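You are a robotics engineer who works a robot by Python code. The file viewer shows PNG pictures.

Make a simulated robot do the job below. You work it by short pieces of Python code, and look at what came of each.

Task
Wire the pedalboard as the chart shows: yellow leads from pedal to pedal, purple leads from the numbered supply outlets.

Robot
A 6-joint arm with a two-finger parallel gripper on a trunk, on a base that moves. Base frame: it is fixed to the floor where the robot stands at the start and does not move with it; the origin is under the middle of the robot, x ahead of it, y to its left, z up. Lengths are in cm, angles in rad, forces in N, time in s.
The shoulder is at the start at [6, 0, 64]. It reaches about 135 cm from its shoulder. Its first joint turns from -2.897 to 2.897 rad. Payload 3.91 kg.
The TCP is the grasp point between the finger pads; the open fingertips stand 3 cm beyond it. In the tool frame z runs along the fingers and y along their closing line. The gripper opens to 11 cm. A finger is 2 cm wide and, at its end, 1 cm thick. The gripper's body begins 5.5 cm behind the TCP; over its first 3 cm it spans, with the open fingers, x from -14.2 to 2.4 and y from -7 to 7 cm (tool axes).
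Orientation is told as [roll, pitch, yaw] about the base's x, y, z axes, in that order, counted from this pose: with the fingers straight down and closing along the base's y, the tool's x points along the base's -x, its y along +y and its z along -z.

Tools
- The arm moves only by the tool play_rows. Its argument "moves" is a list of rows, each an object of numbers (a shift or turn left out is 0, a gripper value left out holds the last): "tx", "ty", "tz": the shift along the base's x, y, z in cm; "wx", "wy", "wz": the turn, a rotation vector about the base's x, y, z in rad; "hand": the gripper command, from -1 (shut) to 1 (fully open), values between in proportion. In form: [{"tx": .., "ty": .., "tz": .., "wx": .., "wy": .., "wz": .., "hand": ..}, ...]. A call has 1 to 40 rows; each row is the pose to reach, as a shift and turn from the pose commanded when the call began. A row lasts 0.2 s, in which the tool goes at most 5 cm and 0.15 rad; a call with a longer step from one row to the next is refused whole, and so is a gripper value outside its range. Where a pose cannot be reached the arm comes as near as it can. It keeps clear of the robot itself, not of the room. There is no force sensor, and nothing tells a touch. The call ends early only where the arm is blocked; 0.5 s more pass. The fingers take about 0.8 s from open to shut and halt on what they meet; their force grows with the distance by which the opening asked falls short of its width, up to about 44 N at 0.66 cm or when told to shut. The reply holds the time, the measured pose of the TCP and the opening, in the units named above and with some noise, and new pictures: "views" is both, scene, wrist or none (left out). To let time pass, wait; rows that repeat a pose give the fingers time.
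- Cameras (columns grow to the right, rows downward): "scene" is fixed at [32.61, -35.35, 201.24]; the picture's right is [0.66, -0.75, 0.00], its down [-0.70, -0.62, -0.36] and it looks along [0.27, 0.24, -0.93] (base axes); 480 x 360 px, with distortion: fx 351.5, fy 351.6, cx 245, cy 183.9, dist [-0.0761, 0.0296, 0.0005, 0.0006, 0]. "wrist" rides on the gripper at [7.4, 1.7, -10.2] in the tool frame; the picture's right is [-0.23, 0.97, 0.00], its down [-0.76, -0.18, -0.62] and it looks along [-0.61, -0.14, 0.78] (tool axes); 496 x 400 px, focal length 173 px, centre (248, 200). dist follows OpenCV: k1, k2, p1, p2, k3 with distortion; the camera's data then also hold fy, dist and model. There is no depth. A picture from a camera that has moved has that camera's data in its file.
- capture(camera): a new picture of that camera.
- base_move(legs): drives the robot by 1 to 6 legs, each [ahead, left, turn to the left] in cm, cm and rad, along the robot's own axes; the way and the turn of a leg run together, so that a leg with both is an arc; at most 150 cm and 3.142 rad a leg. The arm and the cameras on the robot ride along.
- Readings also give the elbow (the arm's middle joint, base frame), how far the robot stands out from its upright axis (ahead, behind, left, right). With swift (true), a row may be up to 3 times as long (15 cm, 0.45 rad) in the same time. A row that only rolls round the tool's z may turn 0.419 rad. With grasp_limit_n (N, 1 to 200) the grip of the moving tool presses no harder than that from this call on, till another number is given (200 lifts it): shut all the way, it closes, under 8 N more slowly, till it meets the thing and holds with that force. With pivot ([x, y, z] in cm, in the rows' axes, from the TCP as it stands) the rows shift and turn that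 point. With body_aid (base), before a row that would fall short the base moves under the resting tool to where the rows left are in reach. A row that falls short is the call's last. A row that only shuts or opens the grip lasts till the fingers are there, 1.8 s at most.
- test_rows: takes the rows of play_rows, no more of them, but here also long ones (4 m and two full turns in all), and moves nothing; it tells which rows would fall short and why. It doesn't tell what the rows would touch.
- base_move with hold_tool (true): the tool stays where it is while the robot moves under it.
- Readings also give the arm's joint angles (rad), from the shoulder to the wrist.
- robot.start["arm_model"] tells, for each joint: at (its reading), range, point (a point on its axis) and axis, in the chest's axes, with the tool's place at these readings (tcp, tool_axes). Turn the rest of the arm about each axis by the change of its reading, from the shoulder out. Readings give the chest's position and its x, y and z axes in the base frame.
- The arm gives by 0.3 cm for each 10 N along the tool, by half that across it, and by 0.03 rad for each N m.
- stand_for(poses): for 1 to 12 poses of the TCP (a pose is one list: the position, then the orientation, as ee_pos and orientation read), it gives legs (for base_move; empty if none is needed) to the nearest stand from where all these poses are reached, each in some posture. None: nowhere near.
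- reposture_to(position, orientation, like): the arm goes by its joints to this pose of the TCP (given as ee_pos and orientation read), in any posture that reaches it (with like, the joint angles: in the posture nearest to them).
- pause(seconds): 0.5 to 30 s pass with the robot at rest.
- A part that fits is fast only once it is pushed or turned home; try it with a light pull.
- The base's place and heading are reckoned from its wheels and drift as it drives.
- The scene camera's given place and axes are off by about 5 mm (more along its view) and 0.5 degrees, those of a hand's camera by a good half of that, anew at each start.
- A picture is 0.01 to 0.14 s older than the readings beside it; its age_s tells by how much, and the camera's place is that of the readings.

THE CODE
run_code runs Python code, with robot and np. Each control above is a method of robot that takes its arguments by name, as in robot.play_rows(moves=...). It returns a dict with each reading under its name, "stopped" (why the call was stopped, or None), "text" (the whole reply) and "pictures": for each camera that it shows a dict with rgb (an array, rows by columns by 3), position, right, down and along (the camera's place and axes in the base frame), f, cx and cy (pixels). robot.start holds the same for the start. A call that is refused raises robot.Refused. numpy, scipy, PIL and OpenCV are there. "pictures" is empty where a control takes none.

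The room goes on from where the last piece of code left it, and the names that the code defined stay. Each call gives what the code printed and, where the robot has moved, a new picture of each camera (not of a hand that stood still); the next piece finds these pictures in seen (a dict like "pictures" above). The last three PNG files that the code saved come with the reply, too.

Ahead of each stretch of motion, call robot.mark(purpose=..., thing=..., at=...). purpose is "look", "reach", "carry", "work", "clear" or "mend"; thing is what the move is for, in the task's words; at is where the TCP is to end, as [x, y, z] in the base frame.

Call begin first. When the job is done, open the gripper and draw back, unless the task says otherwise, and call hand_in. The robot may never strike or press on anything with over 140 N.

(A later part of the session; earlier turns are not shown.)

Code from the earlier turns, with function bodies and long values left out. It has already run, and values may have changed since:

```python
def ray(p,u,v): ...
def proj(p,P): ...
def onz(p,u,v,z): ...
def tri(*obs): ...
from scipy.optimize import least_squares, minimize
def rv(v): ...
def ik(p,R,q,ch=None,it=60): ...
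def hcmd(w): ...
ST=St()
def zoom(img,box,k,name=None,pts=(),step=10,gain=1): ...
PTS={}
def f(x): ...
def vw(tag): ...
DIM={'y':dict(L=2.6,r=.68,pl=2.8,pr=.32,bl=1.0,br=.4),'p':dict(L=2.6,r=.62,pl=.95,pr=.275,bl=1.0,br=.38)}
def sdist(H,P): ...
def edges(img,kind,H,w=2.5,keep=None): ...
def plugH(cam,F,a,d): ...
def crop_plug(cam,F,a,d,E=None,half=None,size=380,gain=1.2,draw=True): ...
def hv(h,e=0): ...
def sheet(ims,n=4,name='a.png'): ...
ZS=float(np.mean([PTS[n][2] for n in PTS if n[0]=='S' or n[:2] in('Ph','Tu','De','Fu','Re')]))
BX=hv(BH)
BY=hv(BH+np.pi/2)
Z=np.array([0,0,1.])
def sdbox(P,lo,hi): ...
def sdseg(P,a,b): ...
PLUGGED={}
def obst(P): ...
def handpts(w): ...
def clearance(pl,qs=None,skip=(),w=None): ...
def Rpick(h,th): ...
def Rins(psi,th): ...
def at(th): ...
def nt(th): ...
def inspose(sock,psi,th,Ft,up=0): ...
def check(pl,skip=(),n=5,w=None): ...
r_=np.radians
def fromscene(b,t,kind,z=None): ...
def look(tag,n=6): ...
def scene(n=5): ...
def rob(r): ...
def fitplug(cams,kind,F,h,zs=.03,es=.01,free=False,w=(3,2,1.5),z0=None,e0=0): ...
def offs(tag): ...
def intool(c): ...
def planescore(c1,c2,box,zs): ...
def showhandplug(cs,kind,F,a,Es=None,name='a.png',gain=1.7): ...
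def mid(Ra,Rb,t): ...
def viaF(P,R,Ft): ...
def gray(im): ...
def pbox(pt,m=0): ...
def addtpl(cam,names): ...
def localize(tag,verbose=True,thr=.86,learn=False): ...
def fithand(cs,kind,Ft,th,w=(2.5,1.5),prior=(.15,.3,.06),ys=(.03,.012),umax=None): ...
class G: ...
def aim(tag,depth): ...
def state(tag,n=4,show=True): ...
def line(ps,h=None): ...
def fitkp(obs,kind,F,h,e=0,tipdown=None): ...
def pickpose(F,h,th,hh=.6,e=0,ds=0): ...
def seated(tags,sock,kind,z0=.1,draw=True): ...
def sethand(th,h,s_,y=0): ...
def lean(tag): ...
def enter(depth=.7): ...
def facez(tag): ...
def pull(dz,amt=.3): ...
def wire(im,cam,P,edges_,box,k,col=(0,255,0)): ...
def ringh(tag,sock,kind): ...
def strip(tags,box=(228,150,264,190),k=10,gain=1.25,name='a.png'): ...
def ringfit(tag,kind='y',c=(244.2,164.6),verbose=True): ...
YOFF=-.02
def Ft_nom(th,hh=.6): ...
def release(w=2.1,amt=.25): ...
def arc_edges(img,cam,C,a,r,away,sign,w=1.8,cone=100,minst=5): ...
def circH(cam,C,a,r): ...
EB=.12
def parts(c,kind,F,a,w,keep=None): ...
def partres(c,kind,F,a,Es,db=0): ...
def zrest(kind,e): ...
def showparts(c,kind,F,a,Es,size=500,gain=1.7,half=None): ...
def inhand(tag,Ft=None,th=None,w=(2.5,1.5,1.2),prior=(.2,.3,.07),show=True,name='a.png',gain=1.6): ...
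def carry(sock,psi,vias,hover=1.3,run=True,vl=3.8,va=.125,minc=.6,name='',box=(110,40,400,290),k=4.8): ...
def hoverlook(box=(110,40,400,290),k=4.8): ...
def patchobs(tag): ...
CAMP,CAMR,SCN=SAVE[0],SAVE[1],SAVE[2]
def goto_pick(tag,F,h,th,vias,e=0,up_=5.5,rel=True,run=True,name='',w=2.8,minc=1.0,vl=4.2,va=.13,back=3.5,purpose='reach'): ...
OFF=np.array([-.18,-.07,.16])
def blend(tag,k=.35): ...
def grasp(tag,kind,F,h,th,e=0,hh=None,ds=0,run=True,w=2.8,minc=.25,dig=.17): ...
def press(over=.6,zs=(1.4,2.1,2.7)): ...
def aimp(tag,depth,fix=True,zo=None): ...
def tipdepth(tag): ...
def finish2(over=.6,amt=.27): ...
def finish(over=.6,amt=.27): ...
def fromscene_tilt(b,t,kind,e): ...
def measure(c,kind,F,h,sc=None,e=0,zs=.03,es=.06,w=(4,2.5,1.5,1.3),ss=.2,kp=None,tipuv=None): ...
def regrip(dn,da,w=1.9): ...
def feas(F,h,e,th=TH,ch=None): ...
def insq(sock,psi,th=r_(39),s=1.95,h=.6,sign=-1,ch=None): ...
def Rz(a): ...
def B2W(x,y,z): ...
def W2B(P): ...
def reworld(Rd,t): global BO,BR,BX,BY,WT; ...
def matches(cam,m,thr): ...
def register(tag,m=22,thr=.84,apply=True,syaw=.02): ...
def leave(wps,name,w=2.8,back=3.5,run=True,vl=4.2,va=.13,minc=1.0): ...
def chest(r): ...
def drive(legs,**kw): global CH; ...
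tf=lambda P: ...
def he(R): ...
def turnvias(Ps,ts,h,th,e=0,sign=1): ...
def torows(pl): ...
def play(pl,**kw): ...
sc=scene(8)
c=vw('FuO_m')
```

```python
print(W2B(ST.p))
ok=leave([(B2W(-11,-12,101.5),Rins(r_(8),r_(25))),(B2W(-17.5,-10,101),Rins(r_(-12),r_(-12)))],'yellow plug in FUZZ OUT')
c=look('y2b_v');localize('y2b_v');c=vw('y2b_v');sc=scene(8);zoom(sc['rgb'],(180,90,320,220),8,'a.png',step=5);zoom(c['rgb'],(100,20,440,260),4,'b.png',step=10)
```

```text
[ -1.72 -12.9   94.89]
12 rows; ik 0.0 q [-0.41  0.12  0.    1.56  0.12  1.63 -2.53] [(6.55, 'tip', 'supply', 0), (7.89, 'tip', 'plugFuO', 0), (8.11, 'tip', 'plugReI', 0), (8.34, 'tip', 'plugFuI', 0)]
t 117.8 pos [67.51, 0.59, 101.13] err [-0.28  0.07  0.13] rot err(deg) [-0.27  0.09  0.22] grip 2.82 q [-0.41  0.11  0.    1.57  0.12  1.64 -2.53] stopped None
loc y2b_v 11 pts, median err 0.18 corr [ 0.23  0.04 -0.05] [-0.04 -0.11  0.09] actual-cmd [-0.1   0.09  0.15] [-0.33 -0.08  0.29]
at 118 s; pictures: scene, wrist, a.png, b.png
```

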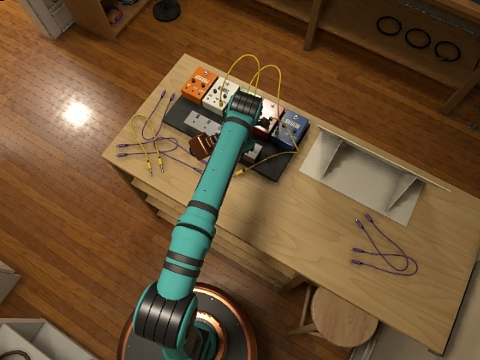

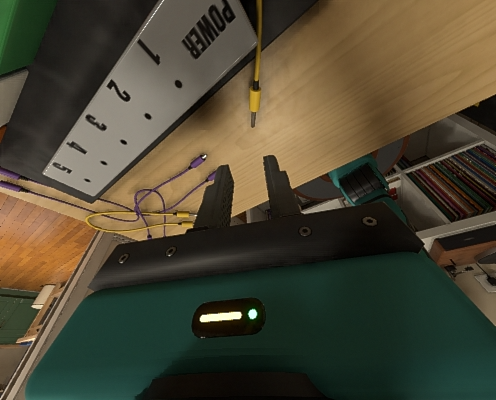

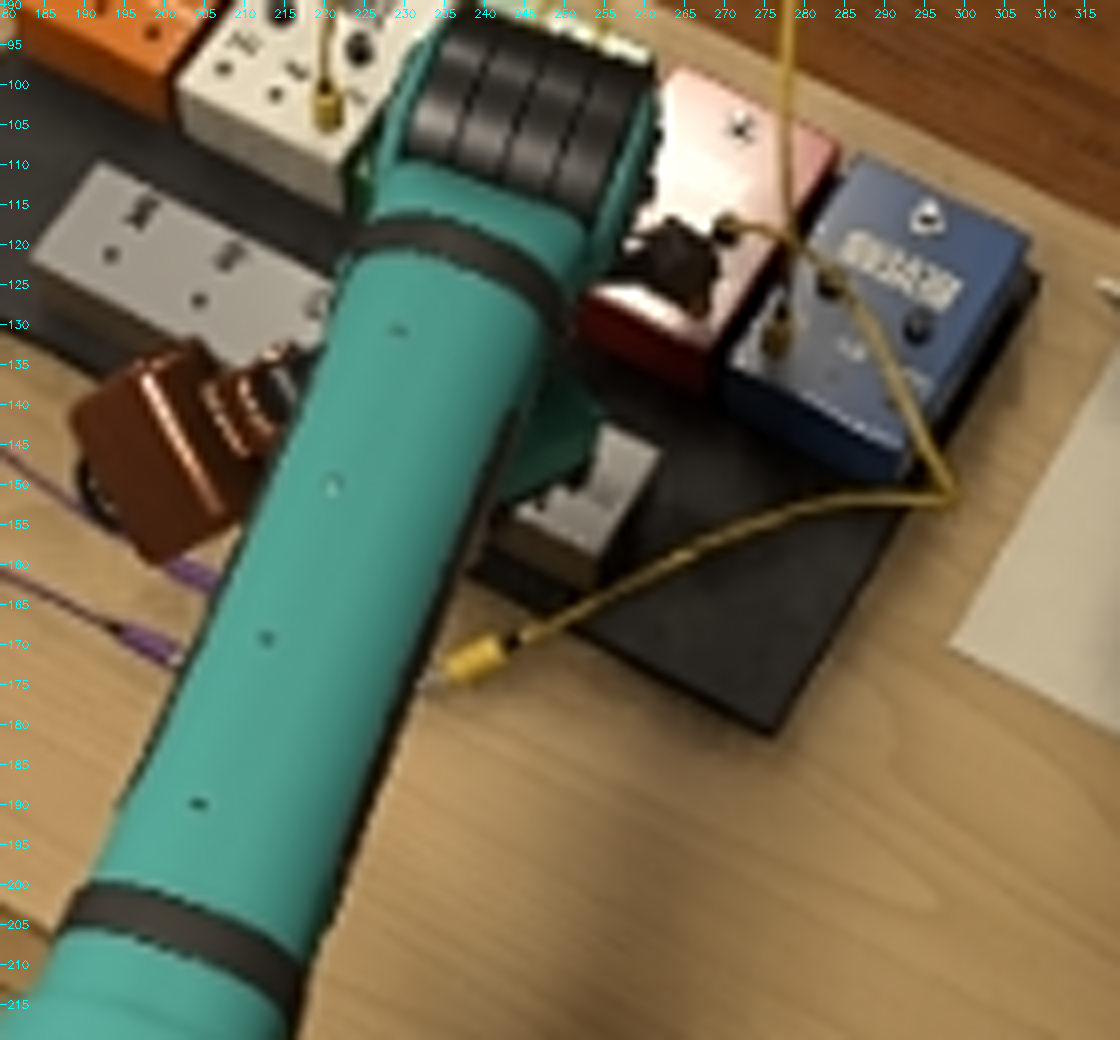

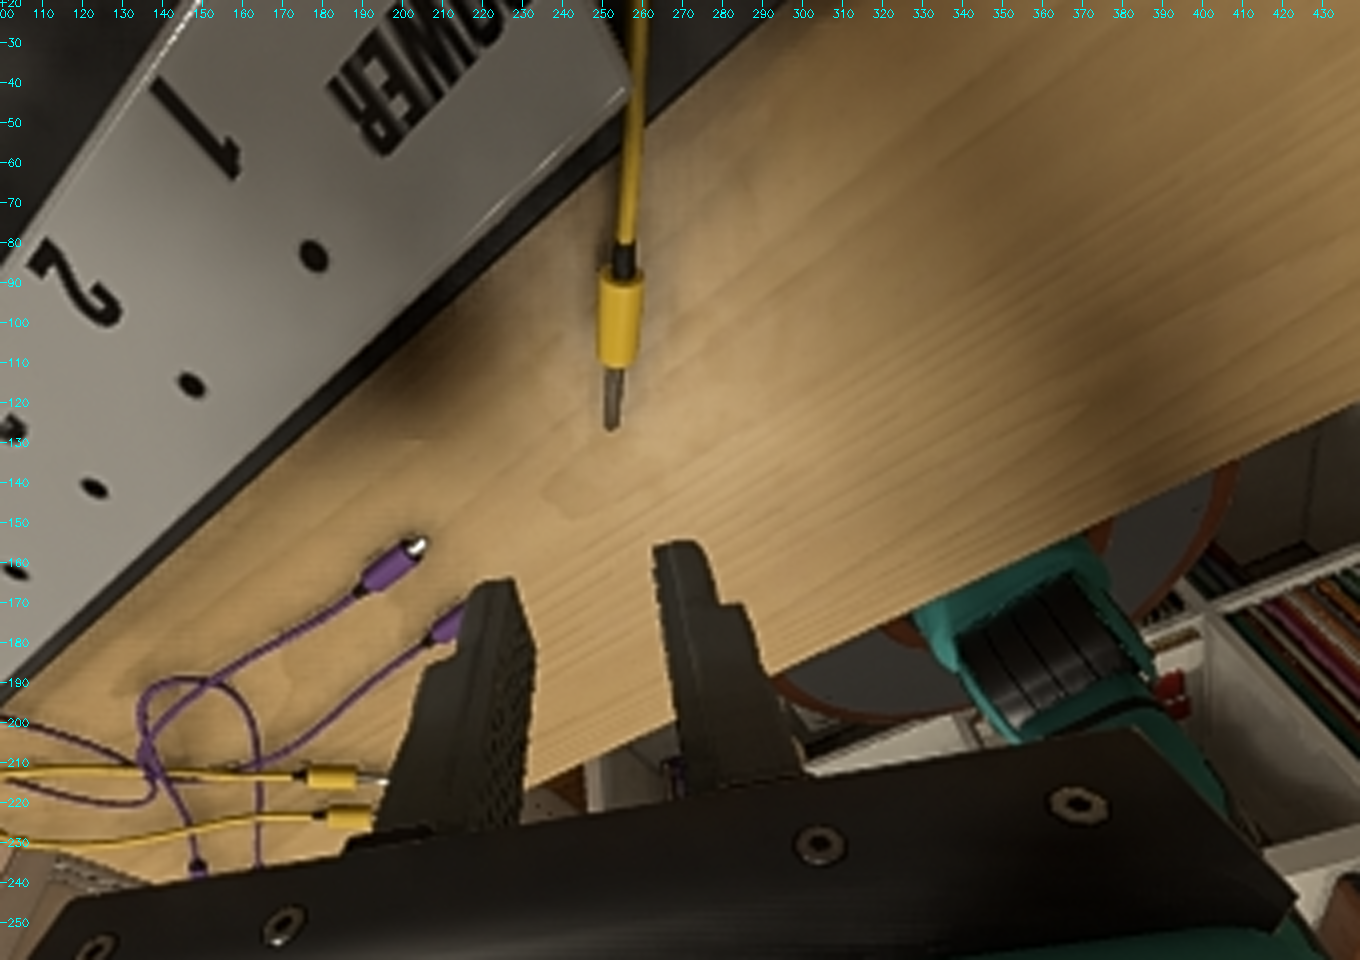

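```python
def fit2(cs,kind,F,h,e,ws=(3,2,1.3),zs=.1):
    x=np.r_[F,h,e];d=DIM[kind]
    for ww in ws:
        Es=[edges(c['rgb'],kind,plugH(c,x[:3],hv(x[3],x[4]),d),ww if c['f']<200 else min(ww,1.6)) for c in cs]
        x=least_squares(lambda x:np.concatenate([rob((sdist(plugH(c,x[:3],hv(x[3],x[4]),d),E)-EB)/.35)*wt*.5 for c,(E,wt) in zip(cs,Es) if len(E)]+[[(x[2]-zrest(kind,x[4]))/zs,(x[4]-e)/.15]]),x).x
    print('F',x[:3],'board',W2B(x[:3]),'heading',np.degrees(x[3]).round(1),'elev',np.degrees(x[4]).round(1),'over rest',(x[2]-zrest(kind,x[4])).round(2),[len(E) for E,_ in Es])
    sheet([crop_plug(c,x[:3],hv(x[3],x[4]),d,E[0],size=500) for c,E in zip(cs,Es)],3);return x[:3],x[3],x[4]
print(tri((c,256,80),(sc,244.6,169)),tri((c,254.5,98),(sc,239.2,172)),onz(c,252,126,85.32))
Tp=onz(c,252,126.5,85.32);Bt=onz(c,256,80,86.2);a=(Tp-Bt)/np.linalg.norm(Tp-Bt);print(np.linalg.norm(Tp-Bt))
F,h,e=fit2([c,sc],'y',Tp-a*2.7,np.arctan2(a[1],a[0]),np.arcsin(a[2]))
def pickR(F,h,th,e,roll=0,hh=.6):
    R=rv(hv(h,e)*roll)@Rpick(h,th-e);return np.array(F)-R@Ft_nom(th,hh),R
for th in(38,42,46,50):
    for ro in(0,10,20):
        p,R=pickR(F,h,r_(th),e,r_(-ro));q,er=ik(p,R,ST.q);print(th,ro,q,er.round(2),[c_[:3] for c_ in clearance([(p,R,hcmd(2.4))],[q])[:4]],'every' in robot.test_rows(moves=torows([(p,R,0)]))['text'])
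```

```text
(array([69.59, -2.14, 86.78]), [0.01, 0.01]) (array([67.67, -1.23, 86.03]), [0.02, 0.02]) [64.13  0.61 85.32]
6.0941725806127005
F [66.54 -0.64 85.89] board [-18.95 -10.9   85.89] heading 153.4 elev -13.3 over rest -0.0 [82, 31]
38 0 [-0.27  0.26  0.    1.69  0.44  1.72 -2.46] 0.0 [(-0.49, 'finger', 'supply'), (0.4, 'palm', 'supply'), (0.72, 'tip', 'table'), (0.92, 'tip', 'board')] True
38 10 [-0.25  0.23  0.    1.72  0.51  1.66 -2.62] 0.0 [(-0.04, 'finger', 'supply'), (0.36, 'tip', 'table'), (0.93, 'palm', 'supply'), (1.14, 'tip', 'board')] True
38 20 [-0.22  0.21  0.    1.76  0.6   1.61 -2.78] 0.0 [(0.03, 'tip', 'table'), (0.43, 'finger', 'supply'), (1.34, 'palm', 'supply'), (1.45, 'tip', 'board')] True
42 0 [-0.29  0.23  0.    1.7   0.4   1.67 -2.45] 0.02 [(-0.23, 'finger', 'supply'), (0.72, 'tip', 'table'), (0.84, 'palm', 'supply'), (0.97, 'tip', 'board')] True
42 10 [-0.26  0.21  0.    1.74  0.48  1.61 -2.61] 0.0 [(0.26, 'finger', 'supply'), (0.36, 'tip', 'table'), (1.2, 'tip', 'board'), (1.37, 'palm', 'supply')] True
42 20 [-0.22  0.18  0.    1.78  0.57  1.55 -2.77] 0.0 [(0.03, 'tip', 'table'), (0.79, 'finger', 'supply'), (1.5, 'tip', 'board'), (1.71, 'finger', 'table')] True
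46 0 [-0.3   0.21  0.    1.71  0.36  1.62 -2.44] 0.02 [(0.05, 'finger', 'supply'), (0.72, 'tip', 'table'), (1.02, 'tip', 'board'), (1.26, 'palm', 'supply')] True
46 10 [-0.27  0.18  0.    1.75  0.45  1.55 -2.59] 0.0 [(0.36, 'tip', 'table'), (0.57, 'finger', 'supply'), (1.26, 'tip', 'board'), (1.78, 'palm', 'supply')] True
46 20 [-0.23  0.16  0.    1.8   0.55  1.49 -2.76] 0.0 [(0.03, 'tip', 'table'), (1.18, 'finger', 'supply'), (1.5, 'tip', 'board'), (1.79, 'finger', 'table')] True
50 0 [-0.31  0.19  0.    1.72  0.32  1.57 -2.43] 0.01 [(0.35, 'finger', 'supply'), (0.72, 'tip', 'table'), (1.08, 'tip', 'board'), (1.56, 'finger', 'board')] True
50 10 [-0.28  0.16  0.    1.77  0.42  1.49 -2.58] 0.0 [(0.36, 'tip', 'table'), (0.92, 'finger', 'supply'), (1.32, 'tip', 'board'), (2.05, 'finger', 'board')] True
50 20 [-0.24  0.13  0.    1.82  0.53  1.43 -2.74] 0.0 [(0.03, 'tip', 'table'), (1.5, 'tip', 'board'), (1.57, 'finger', 'supply'), (1.86, 'finger', 'table')] True
at 118 s; pictures: scene, wrist, a.png
```

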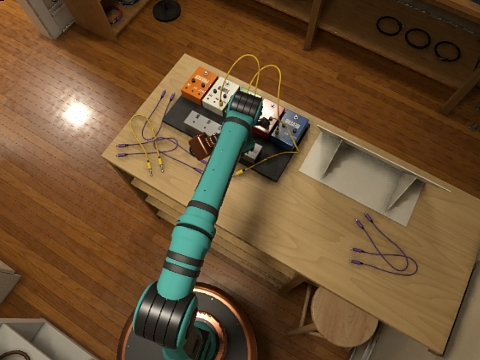

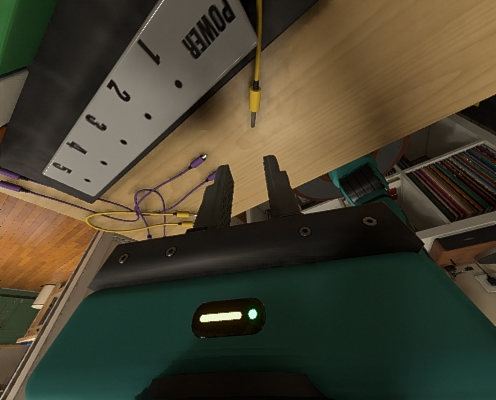

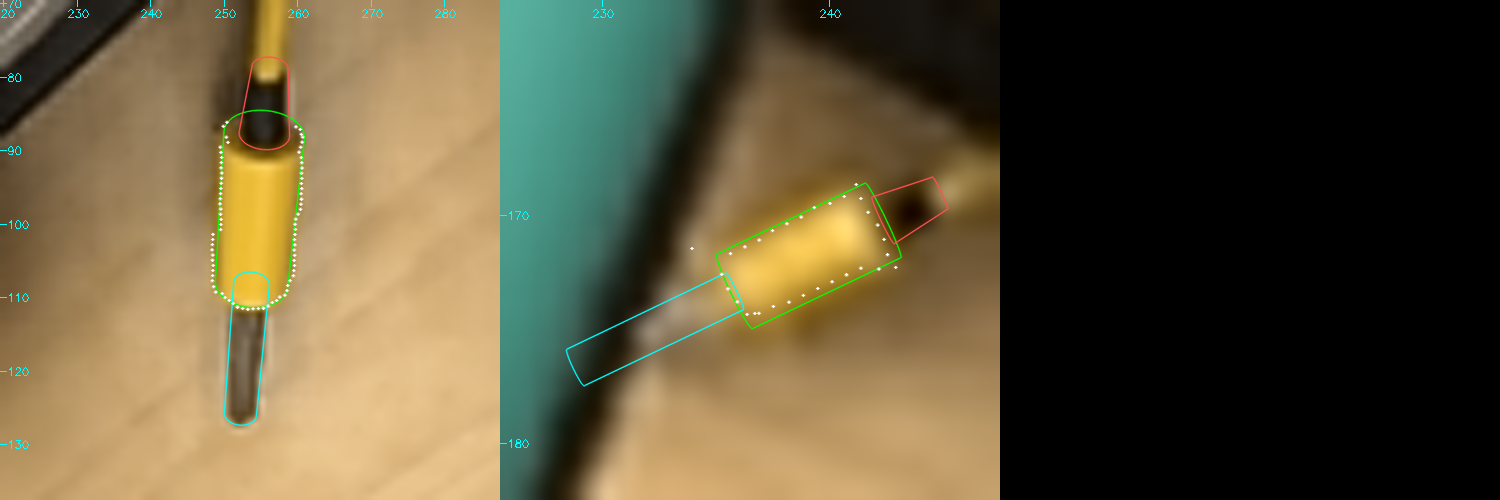

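```python
e=r_(-14.5)
def pickR(F,h,th,e,roll=0,hh=.6,yaw=0):
    Cg=np.array(F)-hv(h,e)*1.5;h2=h+yaw;F2=Cg+hv(h2,e)*1.5
    R=rv(hv(h2,e)*roll)@Rpick(h2,th-e);return F2-R@Ft_nom(th,hh),R
for th in(42,45,48):
    for ro,ya in((0,-10),(8,0),(8,-8),(12,-8),(8,-14)):
        p,R=pickR(F,h,r_(th),e,r_(-ro),.8,r_(ya));q,er=ik(p,R,ST.q);print(th,ro,ya,[c_[:3] for c_ in clearance([(p,R,hcmd(2.5))],[q])[:5]])
for th in(42,45,48):
    for psi in(0,6,11,16): q,er,cl=insq('PhI',r_(psi),r_(th),1.85,.65);print(th,psi,q,er.round(2),[c_[:3] for c_ in cl[:5]])
```

```text
42 0 -10 [(-0.18, 'finger', 'supply'), (0.57, 'tip', 'table'), (0.72, 'tip', 'board'), (0.82, 'palm', 'supply'), (1.25, 'finger', 'board')]
42 8 0 [(0.16, 'finger', 'supply'), (0.27, 'tip', 'table'), (1.02, 'tip', 'board'), (1.25, 'palm', 'supply'), (1.63, 'finger', 'board')]
42 8 -8 [(0.21, 'finger', 'supply'), (0.27, 'tip', 'table'), (0.89, 'tip', 'board'), (1.25, 'palm', 'supply'), (1.63, 'finger', 'board')]
42 12 -8 [(0.13, 'tip', 'table'), (0.43, 'finger', 'supply'), (1.0, 'tip', 'board'), (1.44, 'palm', 'supply'), (1.81, 'finger', 'board')]
42 8 -14 [(0.27, 'tip', 'table'), (0.31, 'finger', 'supply'), (0.82, 'tip', 'board'), (1.25, 'palm', 'supply'), (1.63, 'finger', 'board')]
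45 0 -10 [(-0.0, 'finger', 'supply'), (0.57, 'tip', 'table'), (0.76, 'tip', 'board'), (1.12, 'palm', 'supply'), (1.32, 'finger', 'board')]
45 8 0 [(0.27, 'tip', 'table'), (0.39, 'finger', 'supply'), (1.07, 'tip', 'board'), (1.55, 'palm', 'supply'), (1.7, 'finger', 'board')]
45 8 -8 [(0.27, 'tip', 'table'), (0.42, 'finger', 'supply'), (0.94, 'tip', 'board'), (1.55, 'palm', 'supply'), (1.7, 'finger', 'board')]
45 12 -8 [(0.13, 'tip', 'table'), (0.65, 'finger', 'supply'), (1.05, 'tip', 'board'), (1.73, 'palm', 'supply'), (1.88, 'finger', 'board')]
45 8 -14 [(0.27, 'tip', 'table'), (0.5, 'finger', 'supply'), (0.86, 'tip', 'board'), (1.55, 'palm', 'supply'), (1.7, 'finger', 'board')]
48 0 -10 [(0.18, 'finger', 'supply'), (0.57, 'tip', 'table'), (0.79, 'tip', 'board'), (1.38, 'finger', 'board'), (1.41, 'palm', 'supply')]
48 8 0 [(0.27, 'tip', 'table'), (0.62, 'finger', 'supply'), (1.12, 'tip', 'board'), (1.77, 'finger', 'board'), (1.77, 'palm', 'supply')]
48 8 -8 [(0.27, 'tip', 'table'), (0.63, 'finger', 'supply'), (0.98, 'tip', 'board'), (1.76, 'finger', 'board'), (1.84, 'palm', 'supply')]
48 12 -8 [(0.13, 'tip', 'table'), (0.89, 'finger', 'supply'), (1.09, 'tip', 'board'), (1.95, 'finger', 'board'), (2.01, 'palm', 'supply')]
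48 8 -14 [(0.27, 'tip', 'table'), (0.7, 'finger', 'supply'), (0.9, 'tip', 'board'), (1.76, 'finger', 'board'), (1.84, 'palm', 'supply')]
42 0 [-0.88  0.39  0.    1.4  -0.68  0.96 -1.98] 0.0 [(0.53, 'tip', 'pedals'), (2.35, 'tip', 'knobs'), (2.36, 'finger', 'pedals'), (4.04, 'housing', 'board'), (4.51, 'finger', 'knobs')]
42 6 [-0.87  0.37  0.    1.43 -0.64  0.88 -2.08] 0.0 [(0.53, 'tip', 'pedals'), (2.39, 'finger', 'pedals'), (2.46, 'tip', 'knobs'), (4.08, 'housing', 'board'), (4.61, 'finger', 'knobs')]
42 11 [-0.86  0.35  0.    1.45 -0.6   0.82 -2.18] 0.0 [(0.53, 'tip', 'pedals'), (2.41, 'finger', 'pedals'), (2.5, 'tip', 'knobs'), (4.09, 'housing', 'board'), (4.64, 'finger', 'knobs')]
42 16 [-0.84  0.34  0.    1.47 -0.54  0.76 -2.3 ] 0.0 [(0.53, 'tip', 'pedals'), (2.33, 'tip', 'knobs'), (2.35, 'finger', 'pedals'), (4.07, 'housing', 'board'), (4.44, 'finger', 'knobs')]
45 0 [-0.89  0.38  0.    1.42 -0.75  0.93 -1.92] 0.0 [(0.45, 'tip', 'pedals'), (2.2, 'finger', 'pedals'), (2.35, 'tip', 'knobs'), (3.15, 'housing', 'board'), (3.93, 'housing', 'table')]
45 6 [-0.88  0.36  0.    1.46 -0.72  0.84 -2.02] 0.01 [(0.45, 'tip', 'pedals'), (2.24, 'finger', 'pedals'), (2.46, 'tip', 'knobs'), (3.22, 'housing', 'board'), (3.93, 'housing', 'table')]
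45 11 [-0.86  0.34  0.    1.48 -0.67  0.77 -2.12] 0.0 [(0.45, 'tip', 'pedals'), (2.26, 'finger', 'pedals'), (2.5, 'tip', 'knobs'), (3.23, 'housing', 'board'), (3.93, 'housing', 'table')]
45 16 [-0.85  0.33  0.    1.5  -0.62  0.71 -2.23] 0.0 [(0.45, 'tip', 'pedals'), (2.2, 'finger', 'pedals'), (2.33, 'tip', 'knobs'), (3.2, 'housing', 'board'), (3.93, 'housing', 'table')]
48 0 [-0.9   0.37  0.    1.45 -0.83  0.9  -1.85] 0.0 [(0.38, 'tip', 'pedals'), (2.04, 'finger', 'pedals'), (2.26, 'housing', 'board'), (2.35, 'tip', 'knobs'), (3.0, 'housing', 'table')]
48 6 [-0.88  0.35  0.    1.48 -0.8   0.81 -1.95] 0.0 [(0.38, 'tip', 'pedals'), (2.08, 'finger', 'pedals'), (2.34, 'housing', 'board'), (2.46, 'tip', 'knobs'), (3.0, 'housing', 'table')]
48 11 [-0.87  0.33  0.    1.51 -0.76  0.74 -2.04] 0.01 [(0.38, 'tip', 'pedals'), (2.11, 'finger', 'pedals'), (2.36, 'housing', 'board'), (2.5, 'tip', 'knobs'), (3.0, 'housing', 'table')]
48 16 [-0.85  0.32  0.    1.53 -0.7   0.67 -2.15] 0.0 [(0.38, 'tip', 'pedals'), (2.04, 'finger', 'pedals'), (2.31, 'housing', 'board'), (2.33, 'tip', 'knobs'), (3.0, 'housing', 'table')]
at 118 s; pictures: none, as the robot has not moved
```

```python
ct=intool(vw('y2b_v'))
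for uv in[(301,211),(285,171),(279,170),(275,157),(270,219),(263,157),(196,222),(208,184),(215,167),(227,165),(222,218)]:
    o,d=ray(ct,*uv);print(uv,(o+d*(1-o[0])/d[0]).round(2))
ROLL=[0.]
def pickpose(F,h,th,hh=.6,e=0,ds=0): R=rv(hv(h,e)*ROLL[0])@Rpick(h,th-e);return np.array(F)-R@(Ft_nom(th,hh)+ds*at(th)),R
_handpts=handpts
def handpts(w):
    P,N=_handpts(w);zs=np.arange(.5,-5.6,-.5);E=np.array([(x,sg*(w/2+np.interp(-z,[-.6,1,3,5.5],[1.6,1.8,2,2.2])),z,0) for sg in(1,-1) for x in(-1,1) for z in zs]+[(x,y,-5.8,0) for x in(-2.4,2.4) for y in np.arange(-7,7.1,1)])
    return np.vstack([P,E]),np.r_[N,['finger']*(4*len(zs)),['palm']*30]
for ro in(12,16,19):
    ROLL[0]=r_(-ro);p,R=pickpose(F,h,r_(45),.75,e);print(ro,[c_[:3] for c_ in clearance([(p,R,hcmd(2.3))],[ik(p,R,ST.q)[0]])[:6]])
ROLL[0]=r_(-16)
goto_pick('y2b_h',F,h,r_(45),[],e=e,up_=4.5,rel=False,run=False,name='yellow lead for PHASER IN',w=2.3)
```

```text
(301, 211) [ 1.    2.88 -3.98]
(285, 171) [ 1.    2.78 -0.  ]
(279, 170) [1.   2.42 0.28]
(275, 157) [1.   2.41 2.35]
(270, 219) [ 1.    1.34 -4.18]
(263, 157) [1.  1.5 2.8]
(196, 222) [ 1.   -2.71 -3.48]
(208, 184) [ 1.   -2.73  0.34]
(215, 167) [ 1.   -2.58  2.87]
(227, 165) [ 1.   -1.52  2.76]
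(222, 218) [ 1.   -1.2  -3.52]
12 [(0.2, 'tip', 'table'), (0.66, 'finger', 'supply'), (1.25, 'tip', 'board'), (1.41, 'palm', 'supply'), (1.93, 'finger', 'board'), (2.11, 'finger', 'table')]
16 [(0.07, 'tip', 'table'), (0.89, 'finger', 'supply'), (1.37, 'tip', 'board'), (1.53, 'palm', 'supply'), (1.92, 'finger', 'table'), (2.08, 'finger', 'board')]
19 [(-0.02, 'tip', 'table'), (1.06, 'finger', 'supply'), (1.46, 'tip', 'board'), (1.58, 'palm', 'supply'), (1.77, 'finger', 'table'), (2.14, 'finger', 'board')]
5 rows; ik 0.0 [0.] q [-0.24  0.16  0.    1.71  0.5   1.58 -2.66] [-0.25  0.17  0.    1.78  0.5   1.51 -2.69] max [0.5  1.62 2.66] dq 0.1 
 [(2.22, 'finger', 'supply', 4), (2.3, 'tip', 'supply', 4), (4.36, 'tip', 'board', 4), (4.4, 'wrist', 'chart', 4)] 
 at grasp [(0.21, 'tip', 'table', 0), (0.98, 'finger', 'supply', 0), (1.49, 'tip', 'board', 0), (1.65, 'palm', 'supply', 0), (2.06, 'finger', 'table', 0)]
at 118 s; pictures: scene, wrist
```

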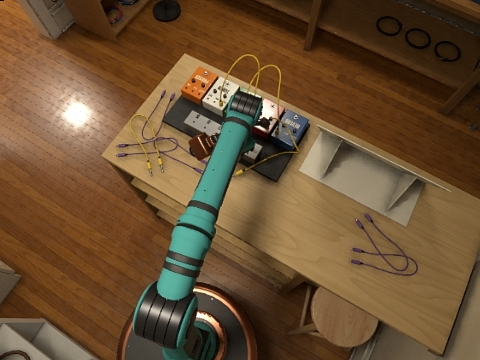

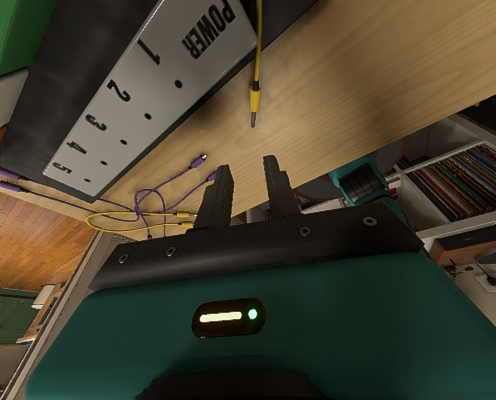

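```python
ROLL[0]=r_(-12);th2=r_(43.5)
c=goto_pick('y2b_h',F,h,th2,[],e=e,up_=4.5,rel=False,name='yellow lead for PHASER IN',w=2.4)
if c is not None:
    c=blend('y2b_h');print(offs('y2b_h'));F0=F.copy();F,h,e=measure(c,'y',F,h,sc,e=e,es=.03,ss=.12);
    cor=[B2W(-13,-14.85,ZS),B2W(-13,-5,ZS),B2W(-7,-14.85,ZS),B2W(-13,-14.85,86.3),B2W(-14.7,-10,86.3)]
    zoom(c['rgb'],(0,0,400,260),3.3,'b.png',pts=proj(c,cor),step=20,gain=1.4);print(proj(c,cor))
```

```text
5 rows; ik 0.0 [0.] q [-0.25  0.18  0.    1.68  0.48  1.63 -2.6 ] [-0.26  0.19  0.    1.75  0.48  1.56 -2.63] max [0.48 1.63 2.6 ] dq 0.09 
 [(1.96, 'finger', 'supply', 4), (2.09, 'tip', 'supply', 4), (4.02, 'wrist', 'chart', 4), (4.28, 'tip', 'board', 4)] 
 at grasp [(0.33, 'tip', 'table', 0), (0.57, 'finger', 'supply', 0), (1.32, 'tip', 'board', 0), (1.44, 'palm', 'supply', 0), (2.04, 'finger', 'board', 0)]
t 119.4 pos [69.1, -2.45, 93.26] err [-0.25 -0.06  0.13] rot err(deg) [-0.1  -0.    0.22] grip 2.42 q [-0.25  0.17  0.    1.69  0.47  1.63 -2.6 ] stopped None
(array([-0.2 , -0.08,  0.19]), array([-0., -0.,  0.]))
fit F [66.33 -0.74 85.91] heading 153.7 elev -13.2 over rest 0.02 along shift 0.14 [85, 20, 16] []
[[223.56 130.04]
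 [160.74 176.83]
 [ 76.64  31.82]
 [232.98  65.94]
 [212.87 118.59]]
at 119 s; pictures: scene, wrist, a.png, b.png
```

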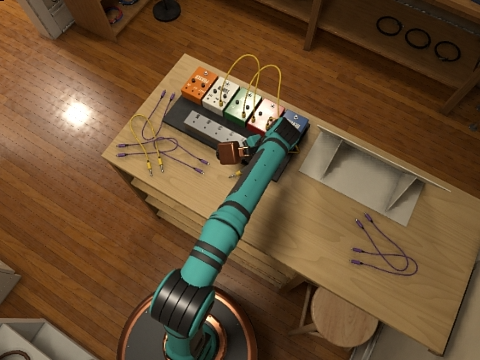

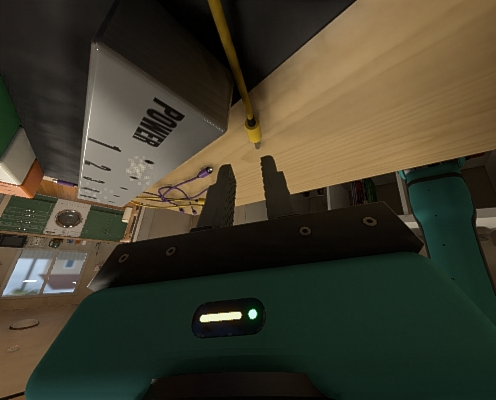

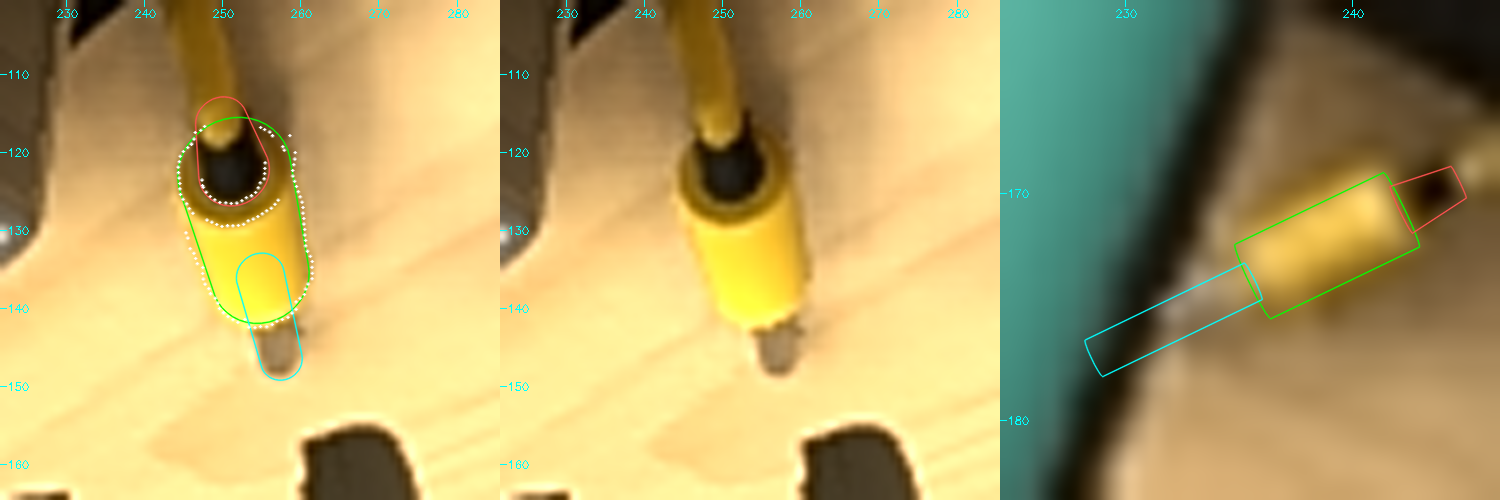

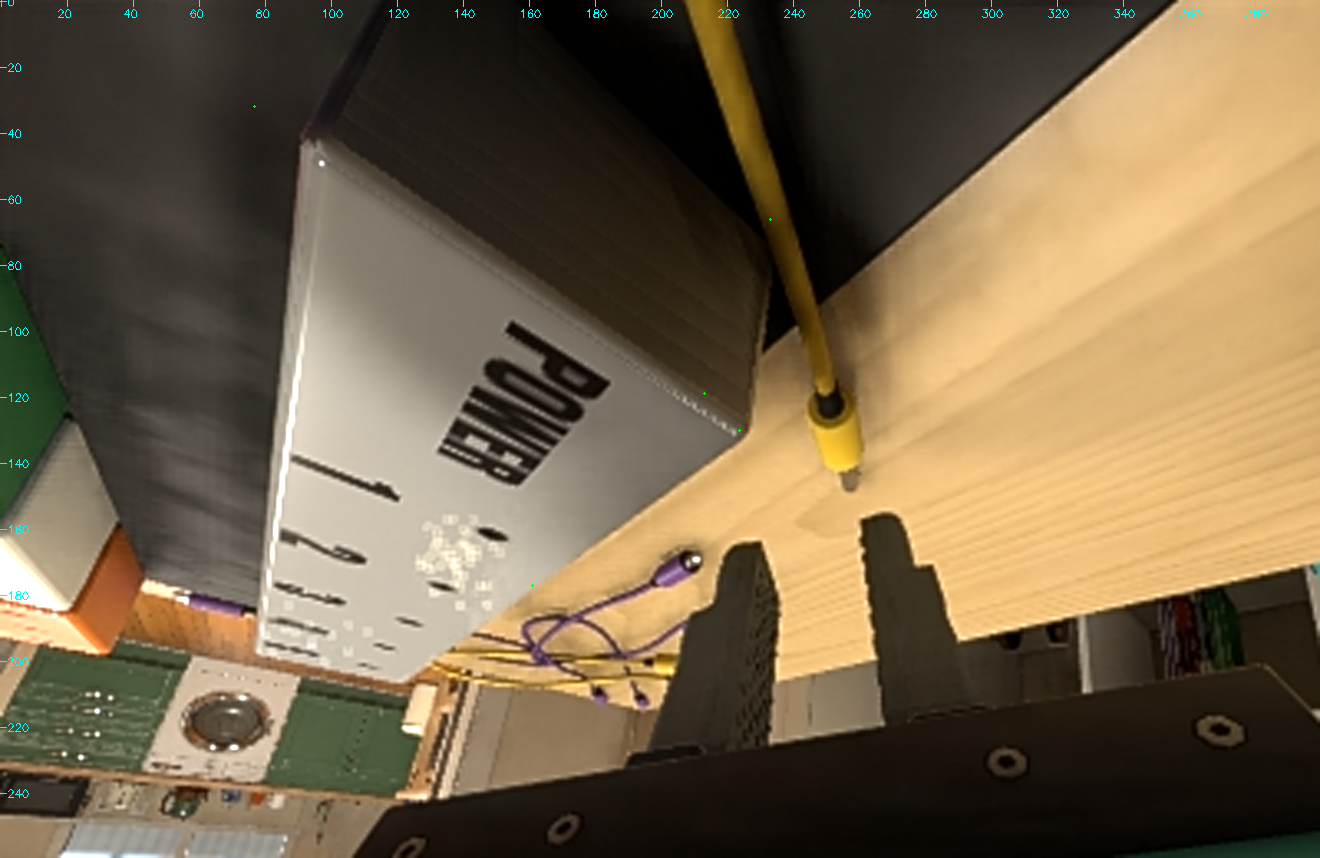

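```python
c=grasp('y2b_h','y',F,h,th2,e,hh=.85,w=2.4,ds=.03);ROLL[0]=0
```

```text
h 0.85 offset [-0.2  -0.08  0.19] [(0.07, 'tip', 'table', 3), (0.44, 'finger', 'supply', 3), (1.09, 'palm', 'supply', 3), (1.3, 'tip', 'board', 3), (1.77, 'finger', 'board', 4)]
t 121.0 pos [68.74, -2.27, 88.42] err [-0.14 -0.    0.09] rot err(deg) [-0.15  0.1   0.31] grip 1.25 q [-0.25  0.19  0.    1.76  0.48  1.58 -2.64] stopped None
actual-cmd [-0.11 -0.    0.14]
y2b_hc in hand: theta 46.8 h 0.857 s 1.626 tip [-2.81 -0.02  5.41] [21, 10, 16]
at 121 s; pictures: scene, wrist, a.png
```

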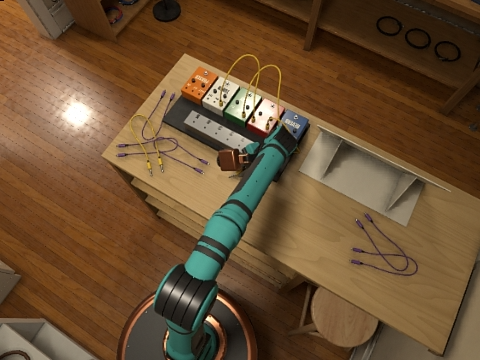

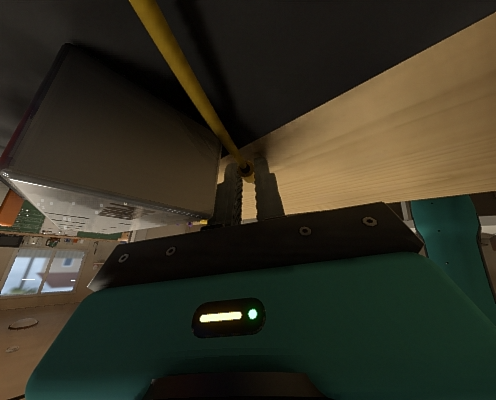

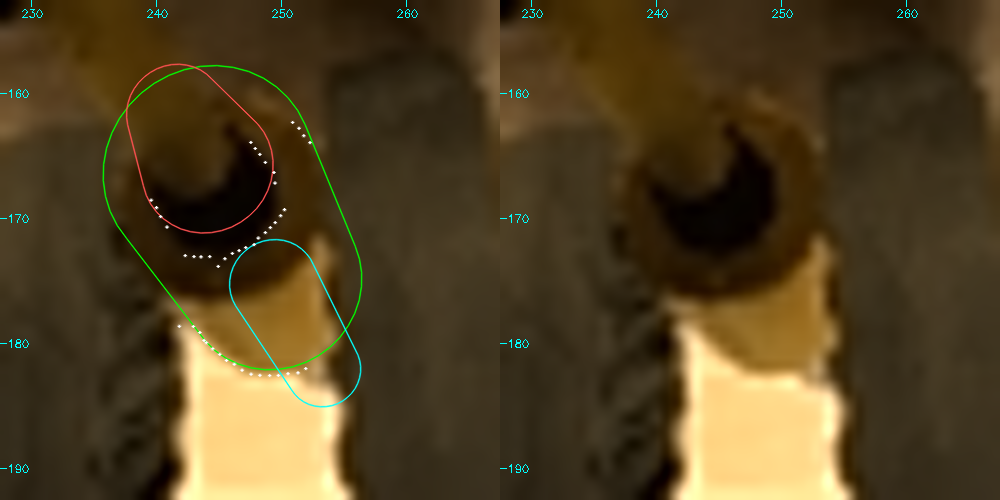

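```python
sethand(43.5,.9,1.9,YOFF);inhand('y2b_hc',w=(1.6,1.3,1.2),prior=(.1,.15,.02))
Fn=ST.p+OFF+ST.R@G.Ft;print(Fn,W2B(Fn),PTS['PhI'])
vias=[(Fn+[-.6,0,2.2],0.),(Fn+[-1.5,1,7],.1),(B2W(-18,-2,98),.45),(B2W(-12,12,99),.85),(B2W(-4,20.5,98.3),1.),(PTS['PhI']+Z*5.8-BX*.7,1.)]
carry('PhI',r_(6),vias,name='yellow plug into PHASER IN',vl=3.6,run=False)
```

```text
y2b_hc in hand: theta 43.4 h 0.919 s 1.917 tip [-2.91 -0.02  5.79] [27, 22, 18]
[66.3  -0.69 85.92] [-19.19 -10.91  85.92] [78.86 35.7  91.33]
17 rows; ik 0.02 [0.] q [-0.87  0.36  0.    1.37 -0.64  0.92 -2.12] [-0.87  0.37  0.    1.44 -0.68  0.86 -2.06] max [0.64 1.61 2.63] dq 0.12 
 [(3.99, 'finger', 'supply', 0), (4.24, 'tip', 'supply', 0), (4.5, 'tip', 'knobs', 15), (4.54, 'tip', 'pedals', 15)] plug (1.22, 'pedals') 
 seated [(0.54, 'tip', 'pedals', 0), (2.23, 'tip', 'knobs', 0), (2.31, 'finger', 'pedals', 0), (3.61, 'housing', 'board', 0), (4.43, 'finger', 'knobs', 0)]
at 121 s; pictures: scene, wrist, a.png
```

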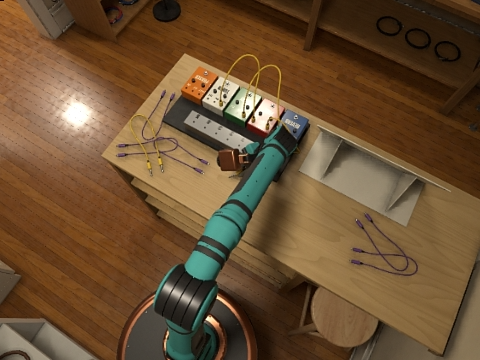

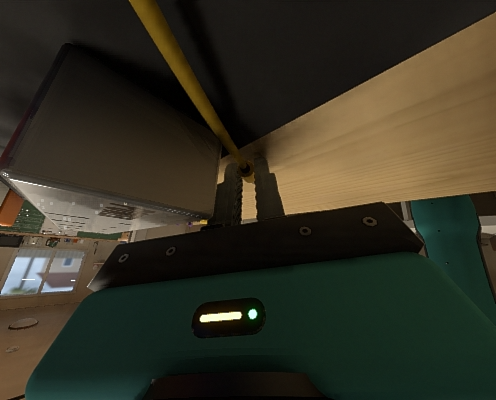

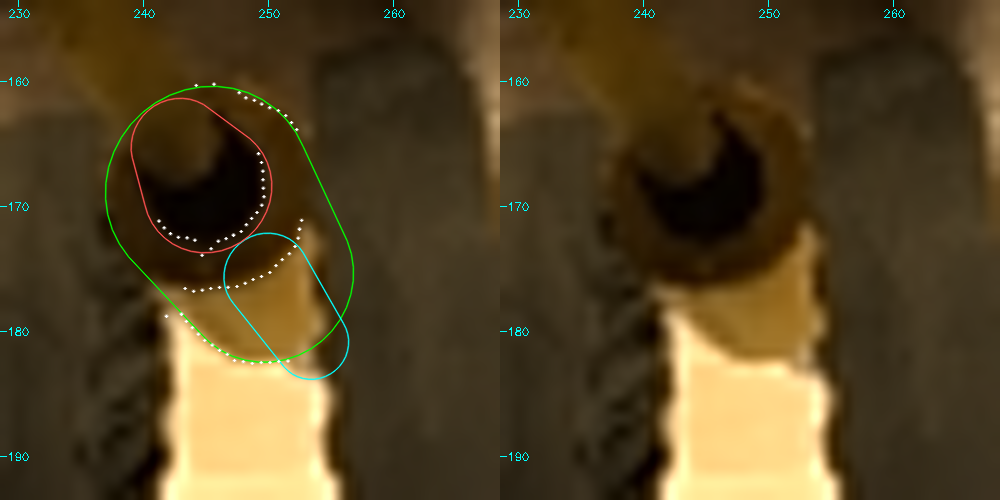

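```python
sethand(43.4,.915,1.9,YOFF)
vias=[(Fn+[-.6,0,2.2],0.),(Fn+[-1.2,.3,7.5],.1),(B2W(-17,-4,98.5),.45),(B2W(-11.5,9,99.3),.85),(B2W(-4,19.8,98.3),1.),(PTS['PhI']+Z*5.8-BX*.7-BY*.3,1.)]
carry('PhI',r_(8),vias,name='yellow plug into PHASER IN',vl=3.4)
```

```text
18 rows; ik 0.02 [0.] q [-0.86  0.36  0.    1.37 -0.62  0.89 -2.16] [-0.86  0.36  0.    1.45 -0.66  0.83 -2.1 ] max [0.62 1.61 2.63] dq 0.12 
 [(3.76, 'finger', 'supply', 0), (4.03, 'tip', 'supply', 0), (4.51, 'tip', 'knobs', 16), (4.54, 'tip', 'pedals', 16)] plug (1.22, 'pedals') 
 seated [(0.54, 'tip', 'pedals', 0), (2.25, 'tip', 'knobs', 0), (2.32, 'finger', 'pedals', 0), (3.65, 'housing', 'board', 0), (4.45, 'finger', 'knobs', 0)]
t 125.3 pos [77.2, 35.78, 98.73] err [-0.17  0.16  0.  ] rot err(deg) [-0.24  0.22 -0.26] grip 1.25 q [-0.86  0.35  0.    1.38 -0.62  0.9  -2.15] stopped None
loc PhI_i 14 pts, median err 0.17 corr [-0.01 -0.11  0.04] [-0.08 -0.1  -0.03] actual-cmd [-0.23  0.06  0.04] [-0.31  0.17 -0.32]
PhI_i in hand: theta 43.9 h 0.898 s 1.89 tip [-2.9  -0.02  5.76] [47, 23, 19]
at 125 s; pictures: scene, wrist, a.png, b.png, c.png
```

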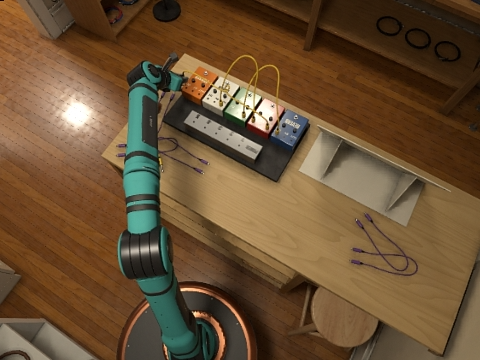

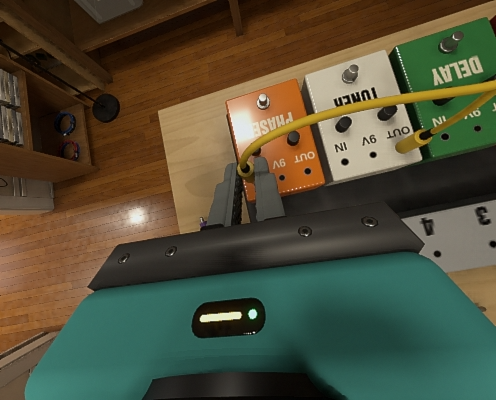

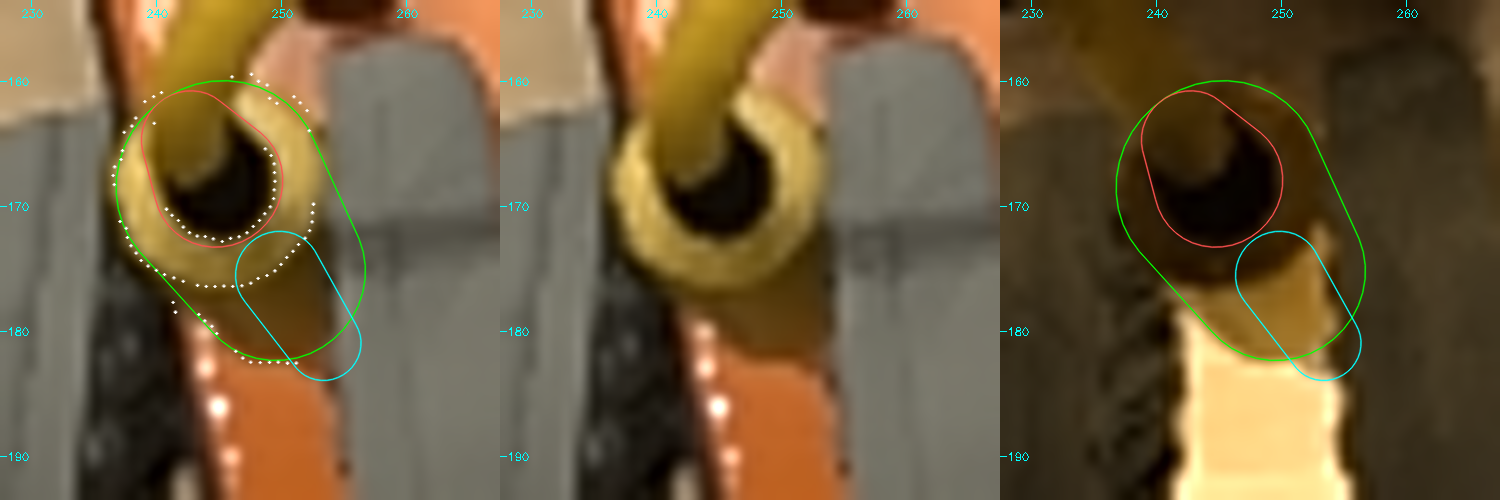

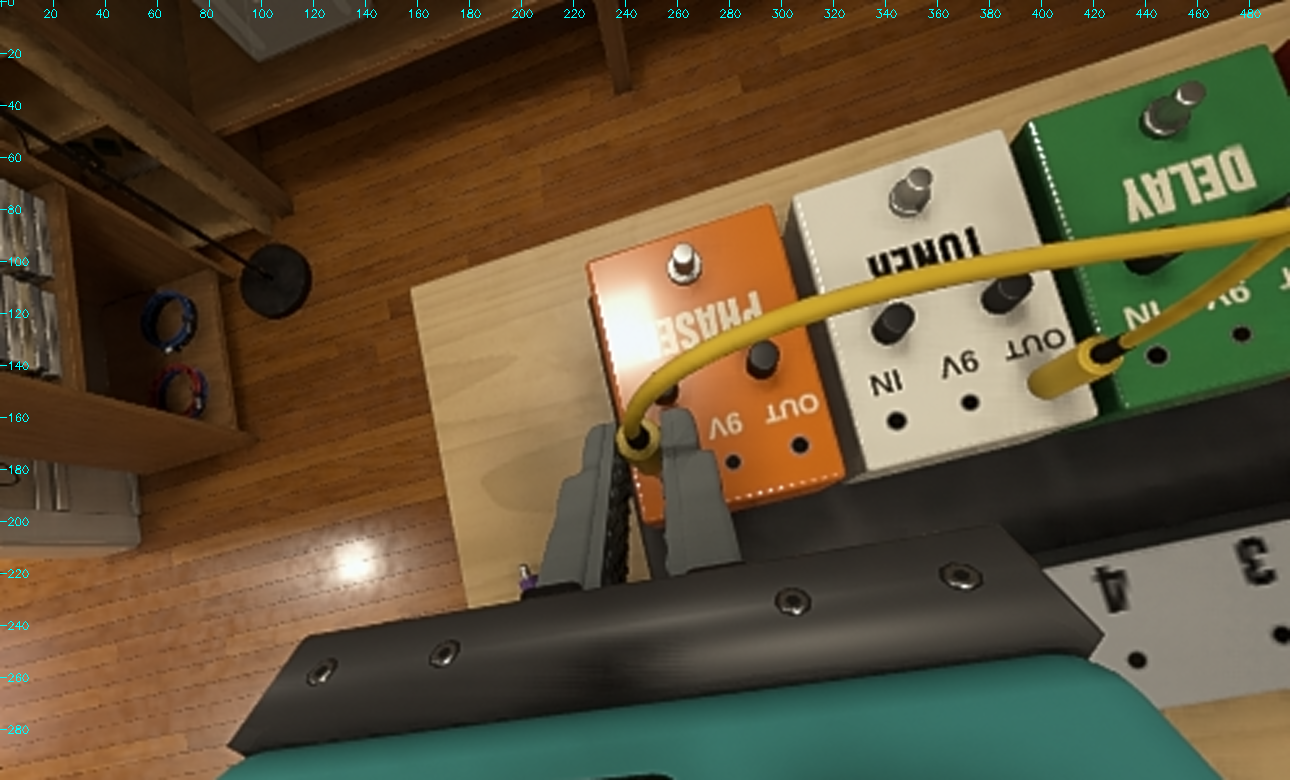

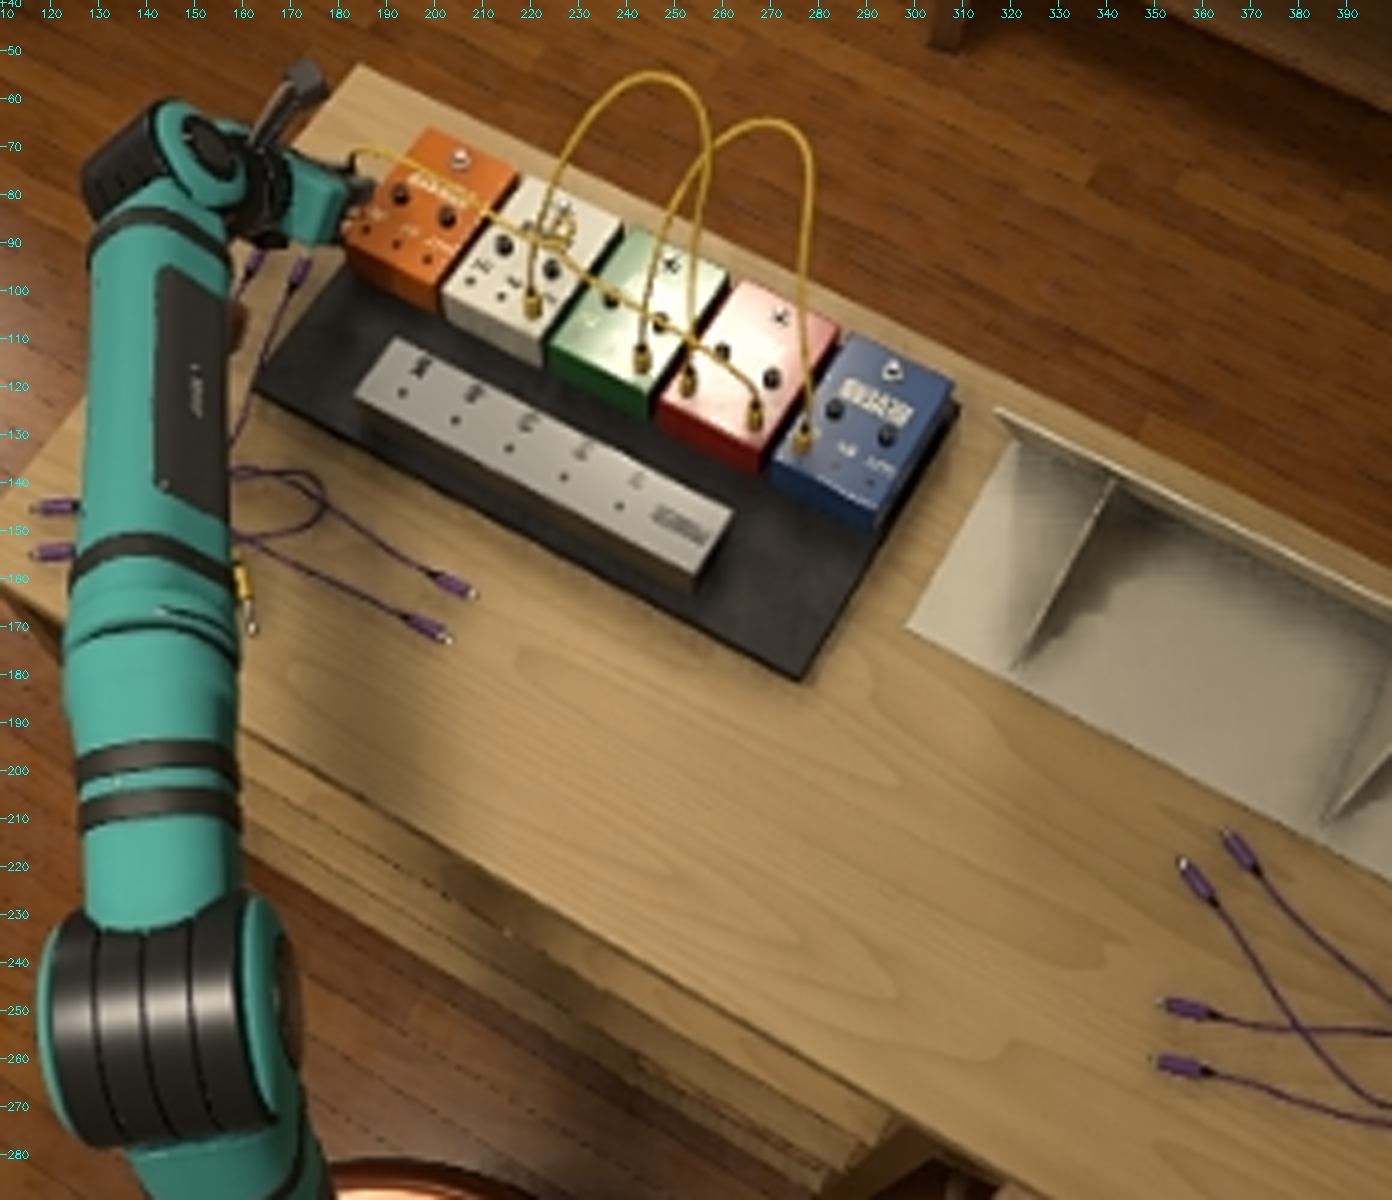

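```python
sc=scene(12);zoom(sc['rgb'],(175,55,290,140),11,'a.png',step=5,gain=.9)
sc2=scene(2);print(np.abs(sc2['rgb']-sc['rgb'])[70:100,210:240].max())
```

```text
2.4166641
at 125 s; pictures: a.png
```

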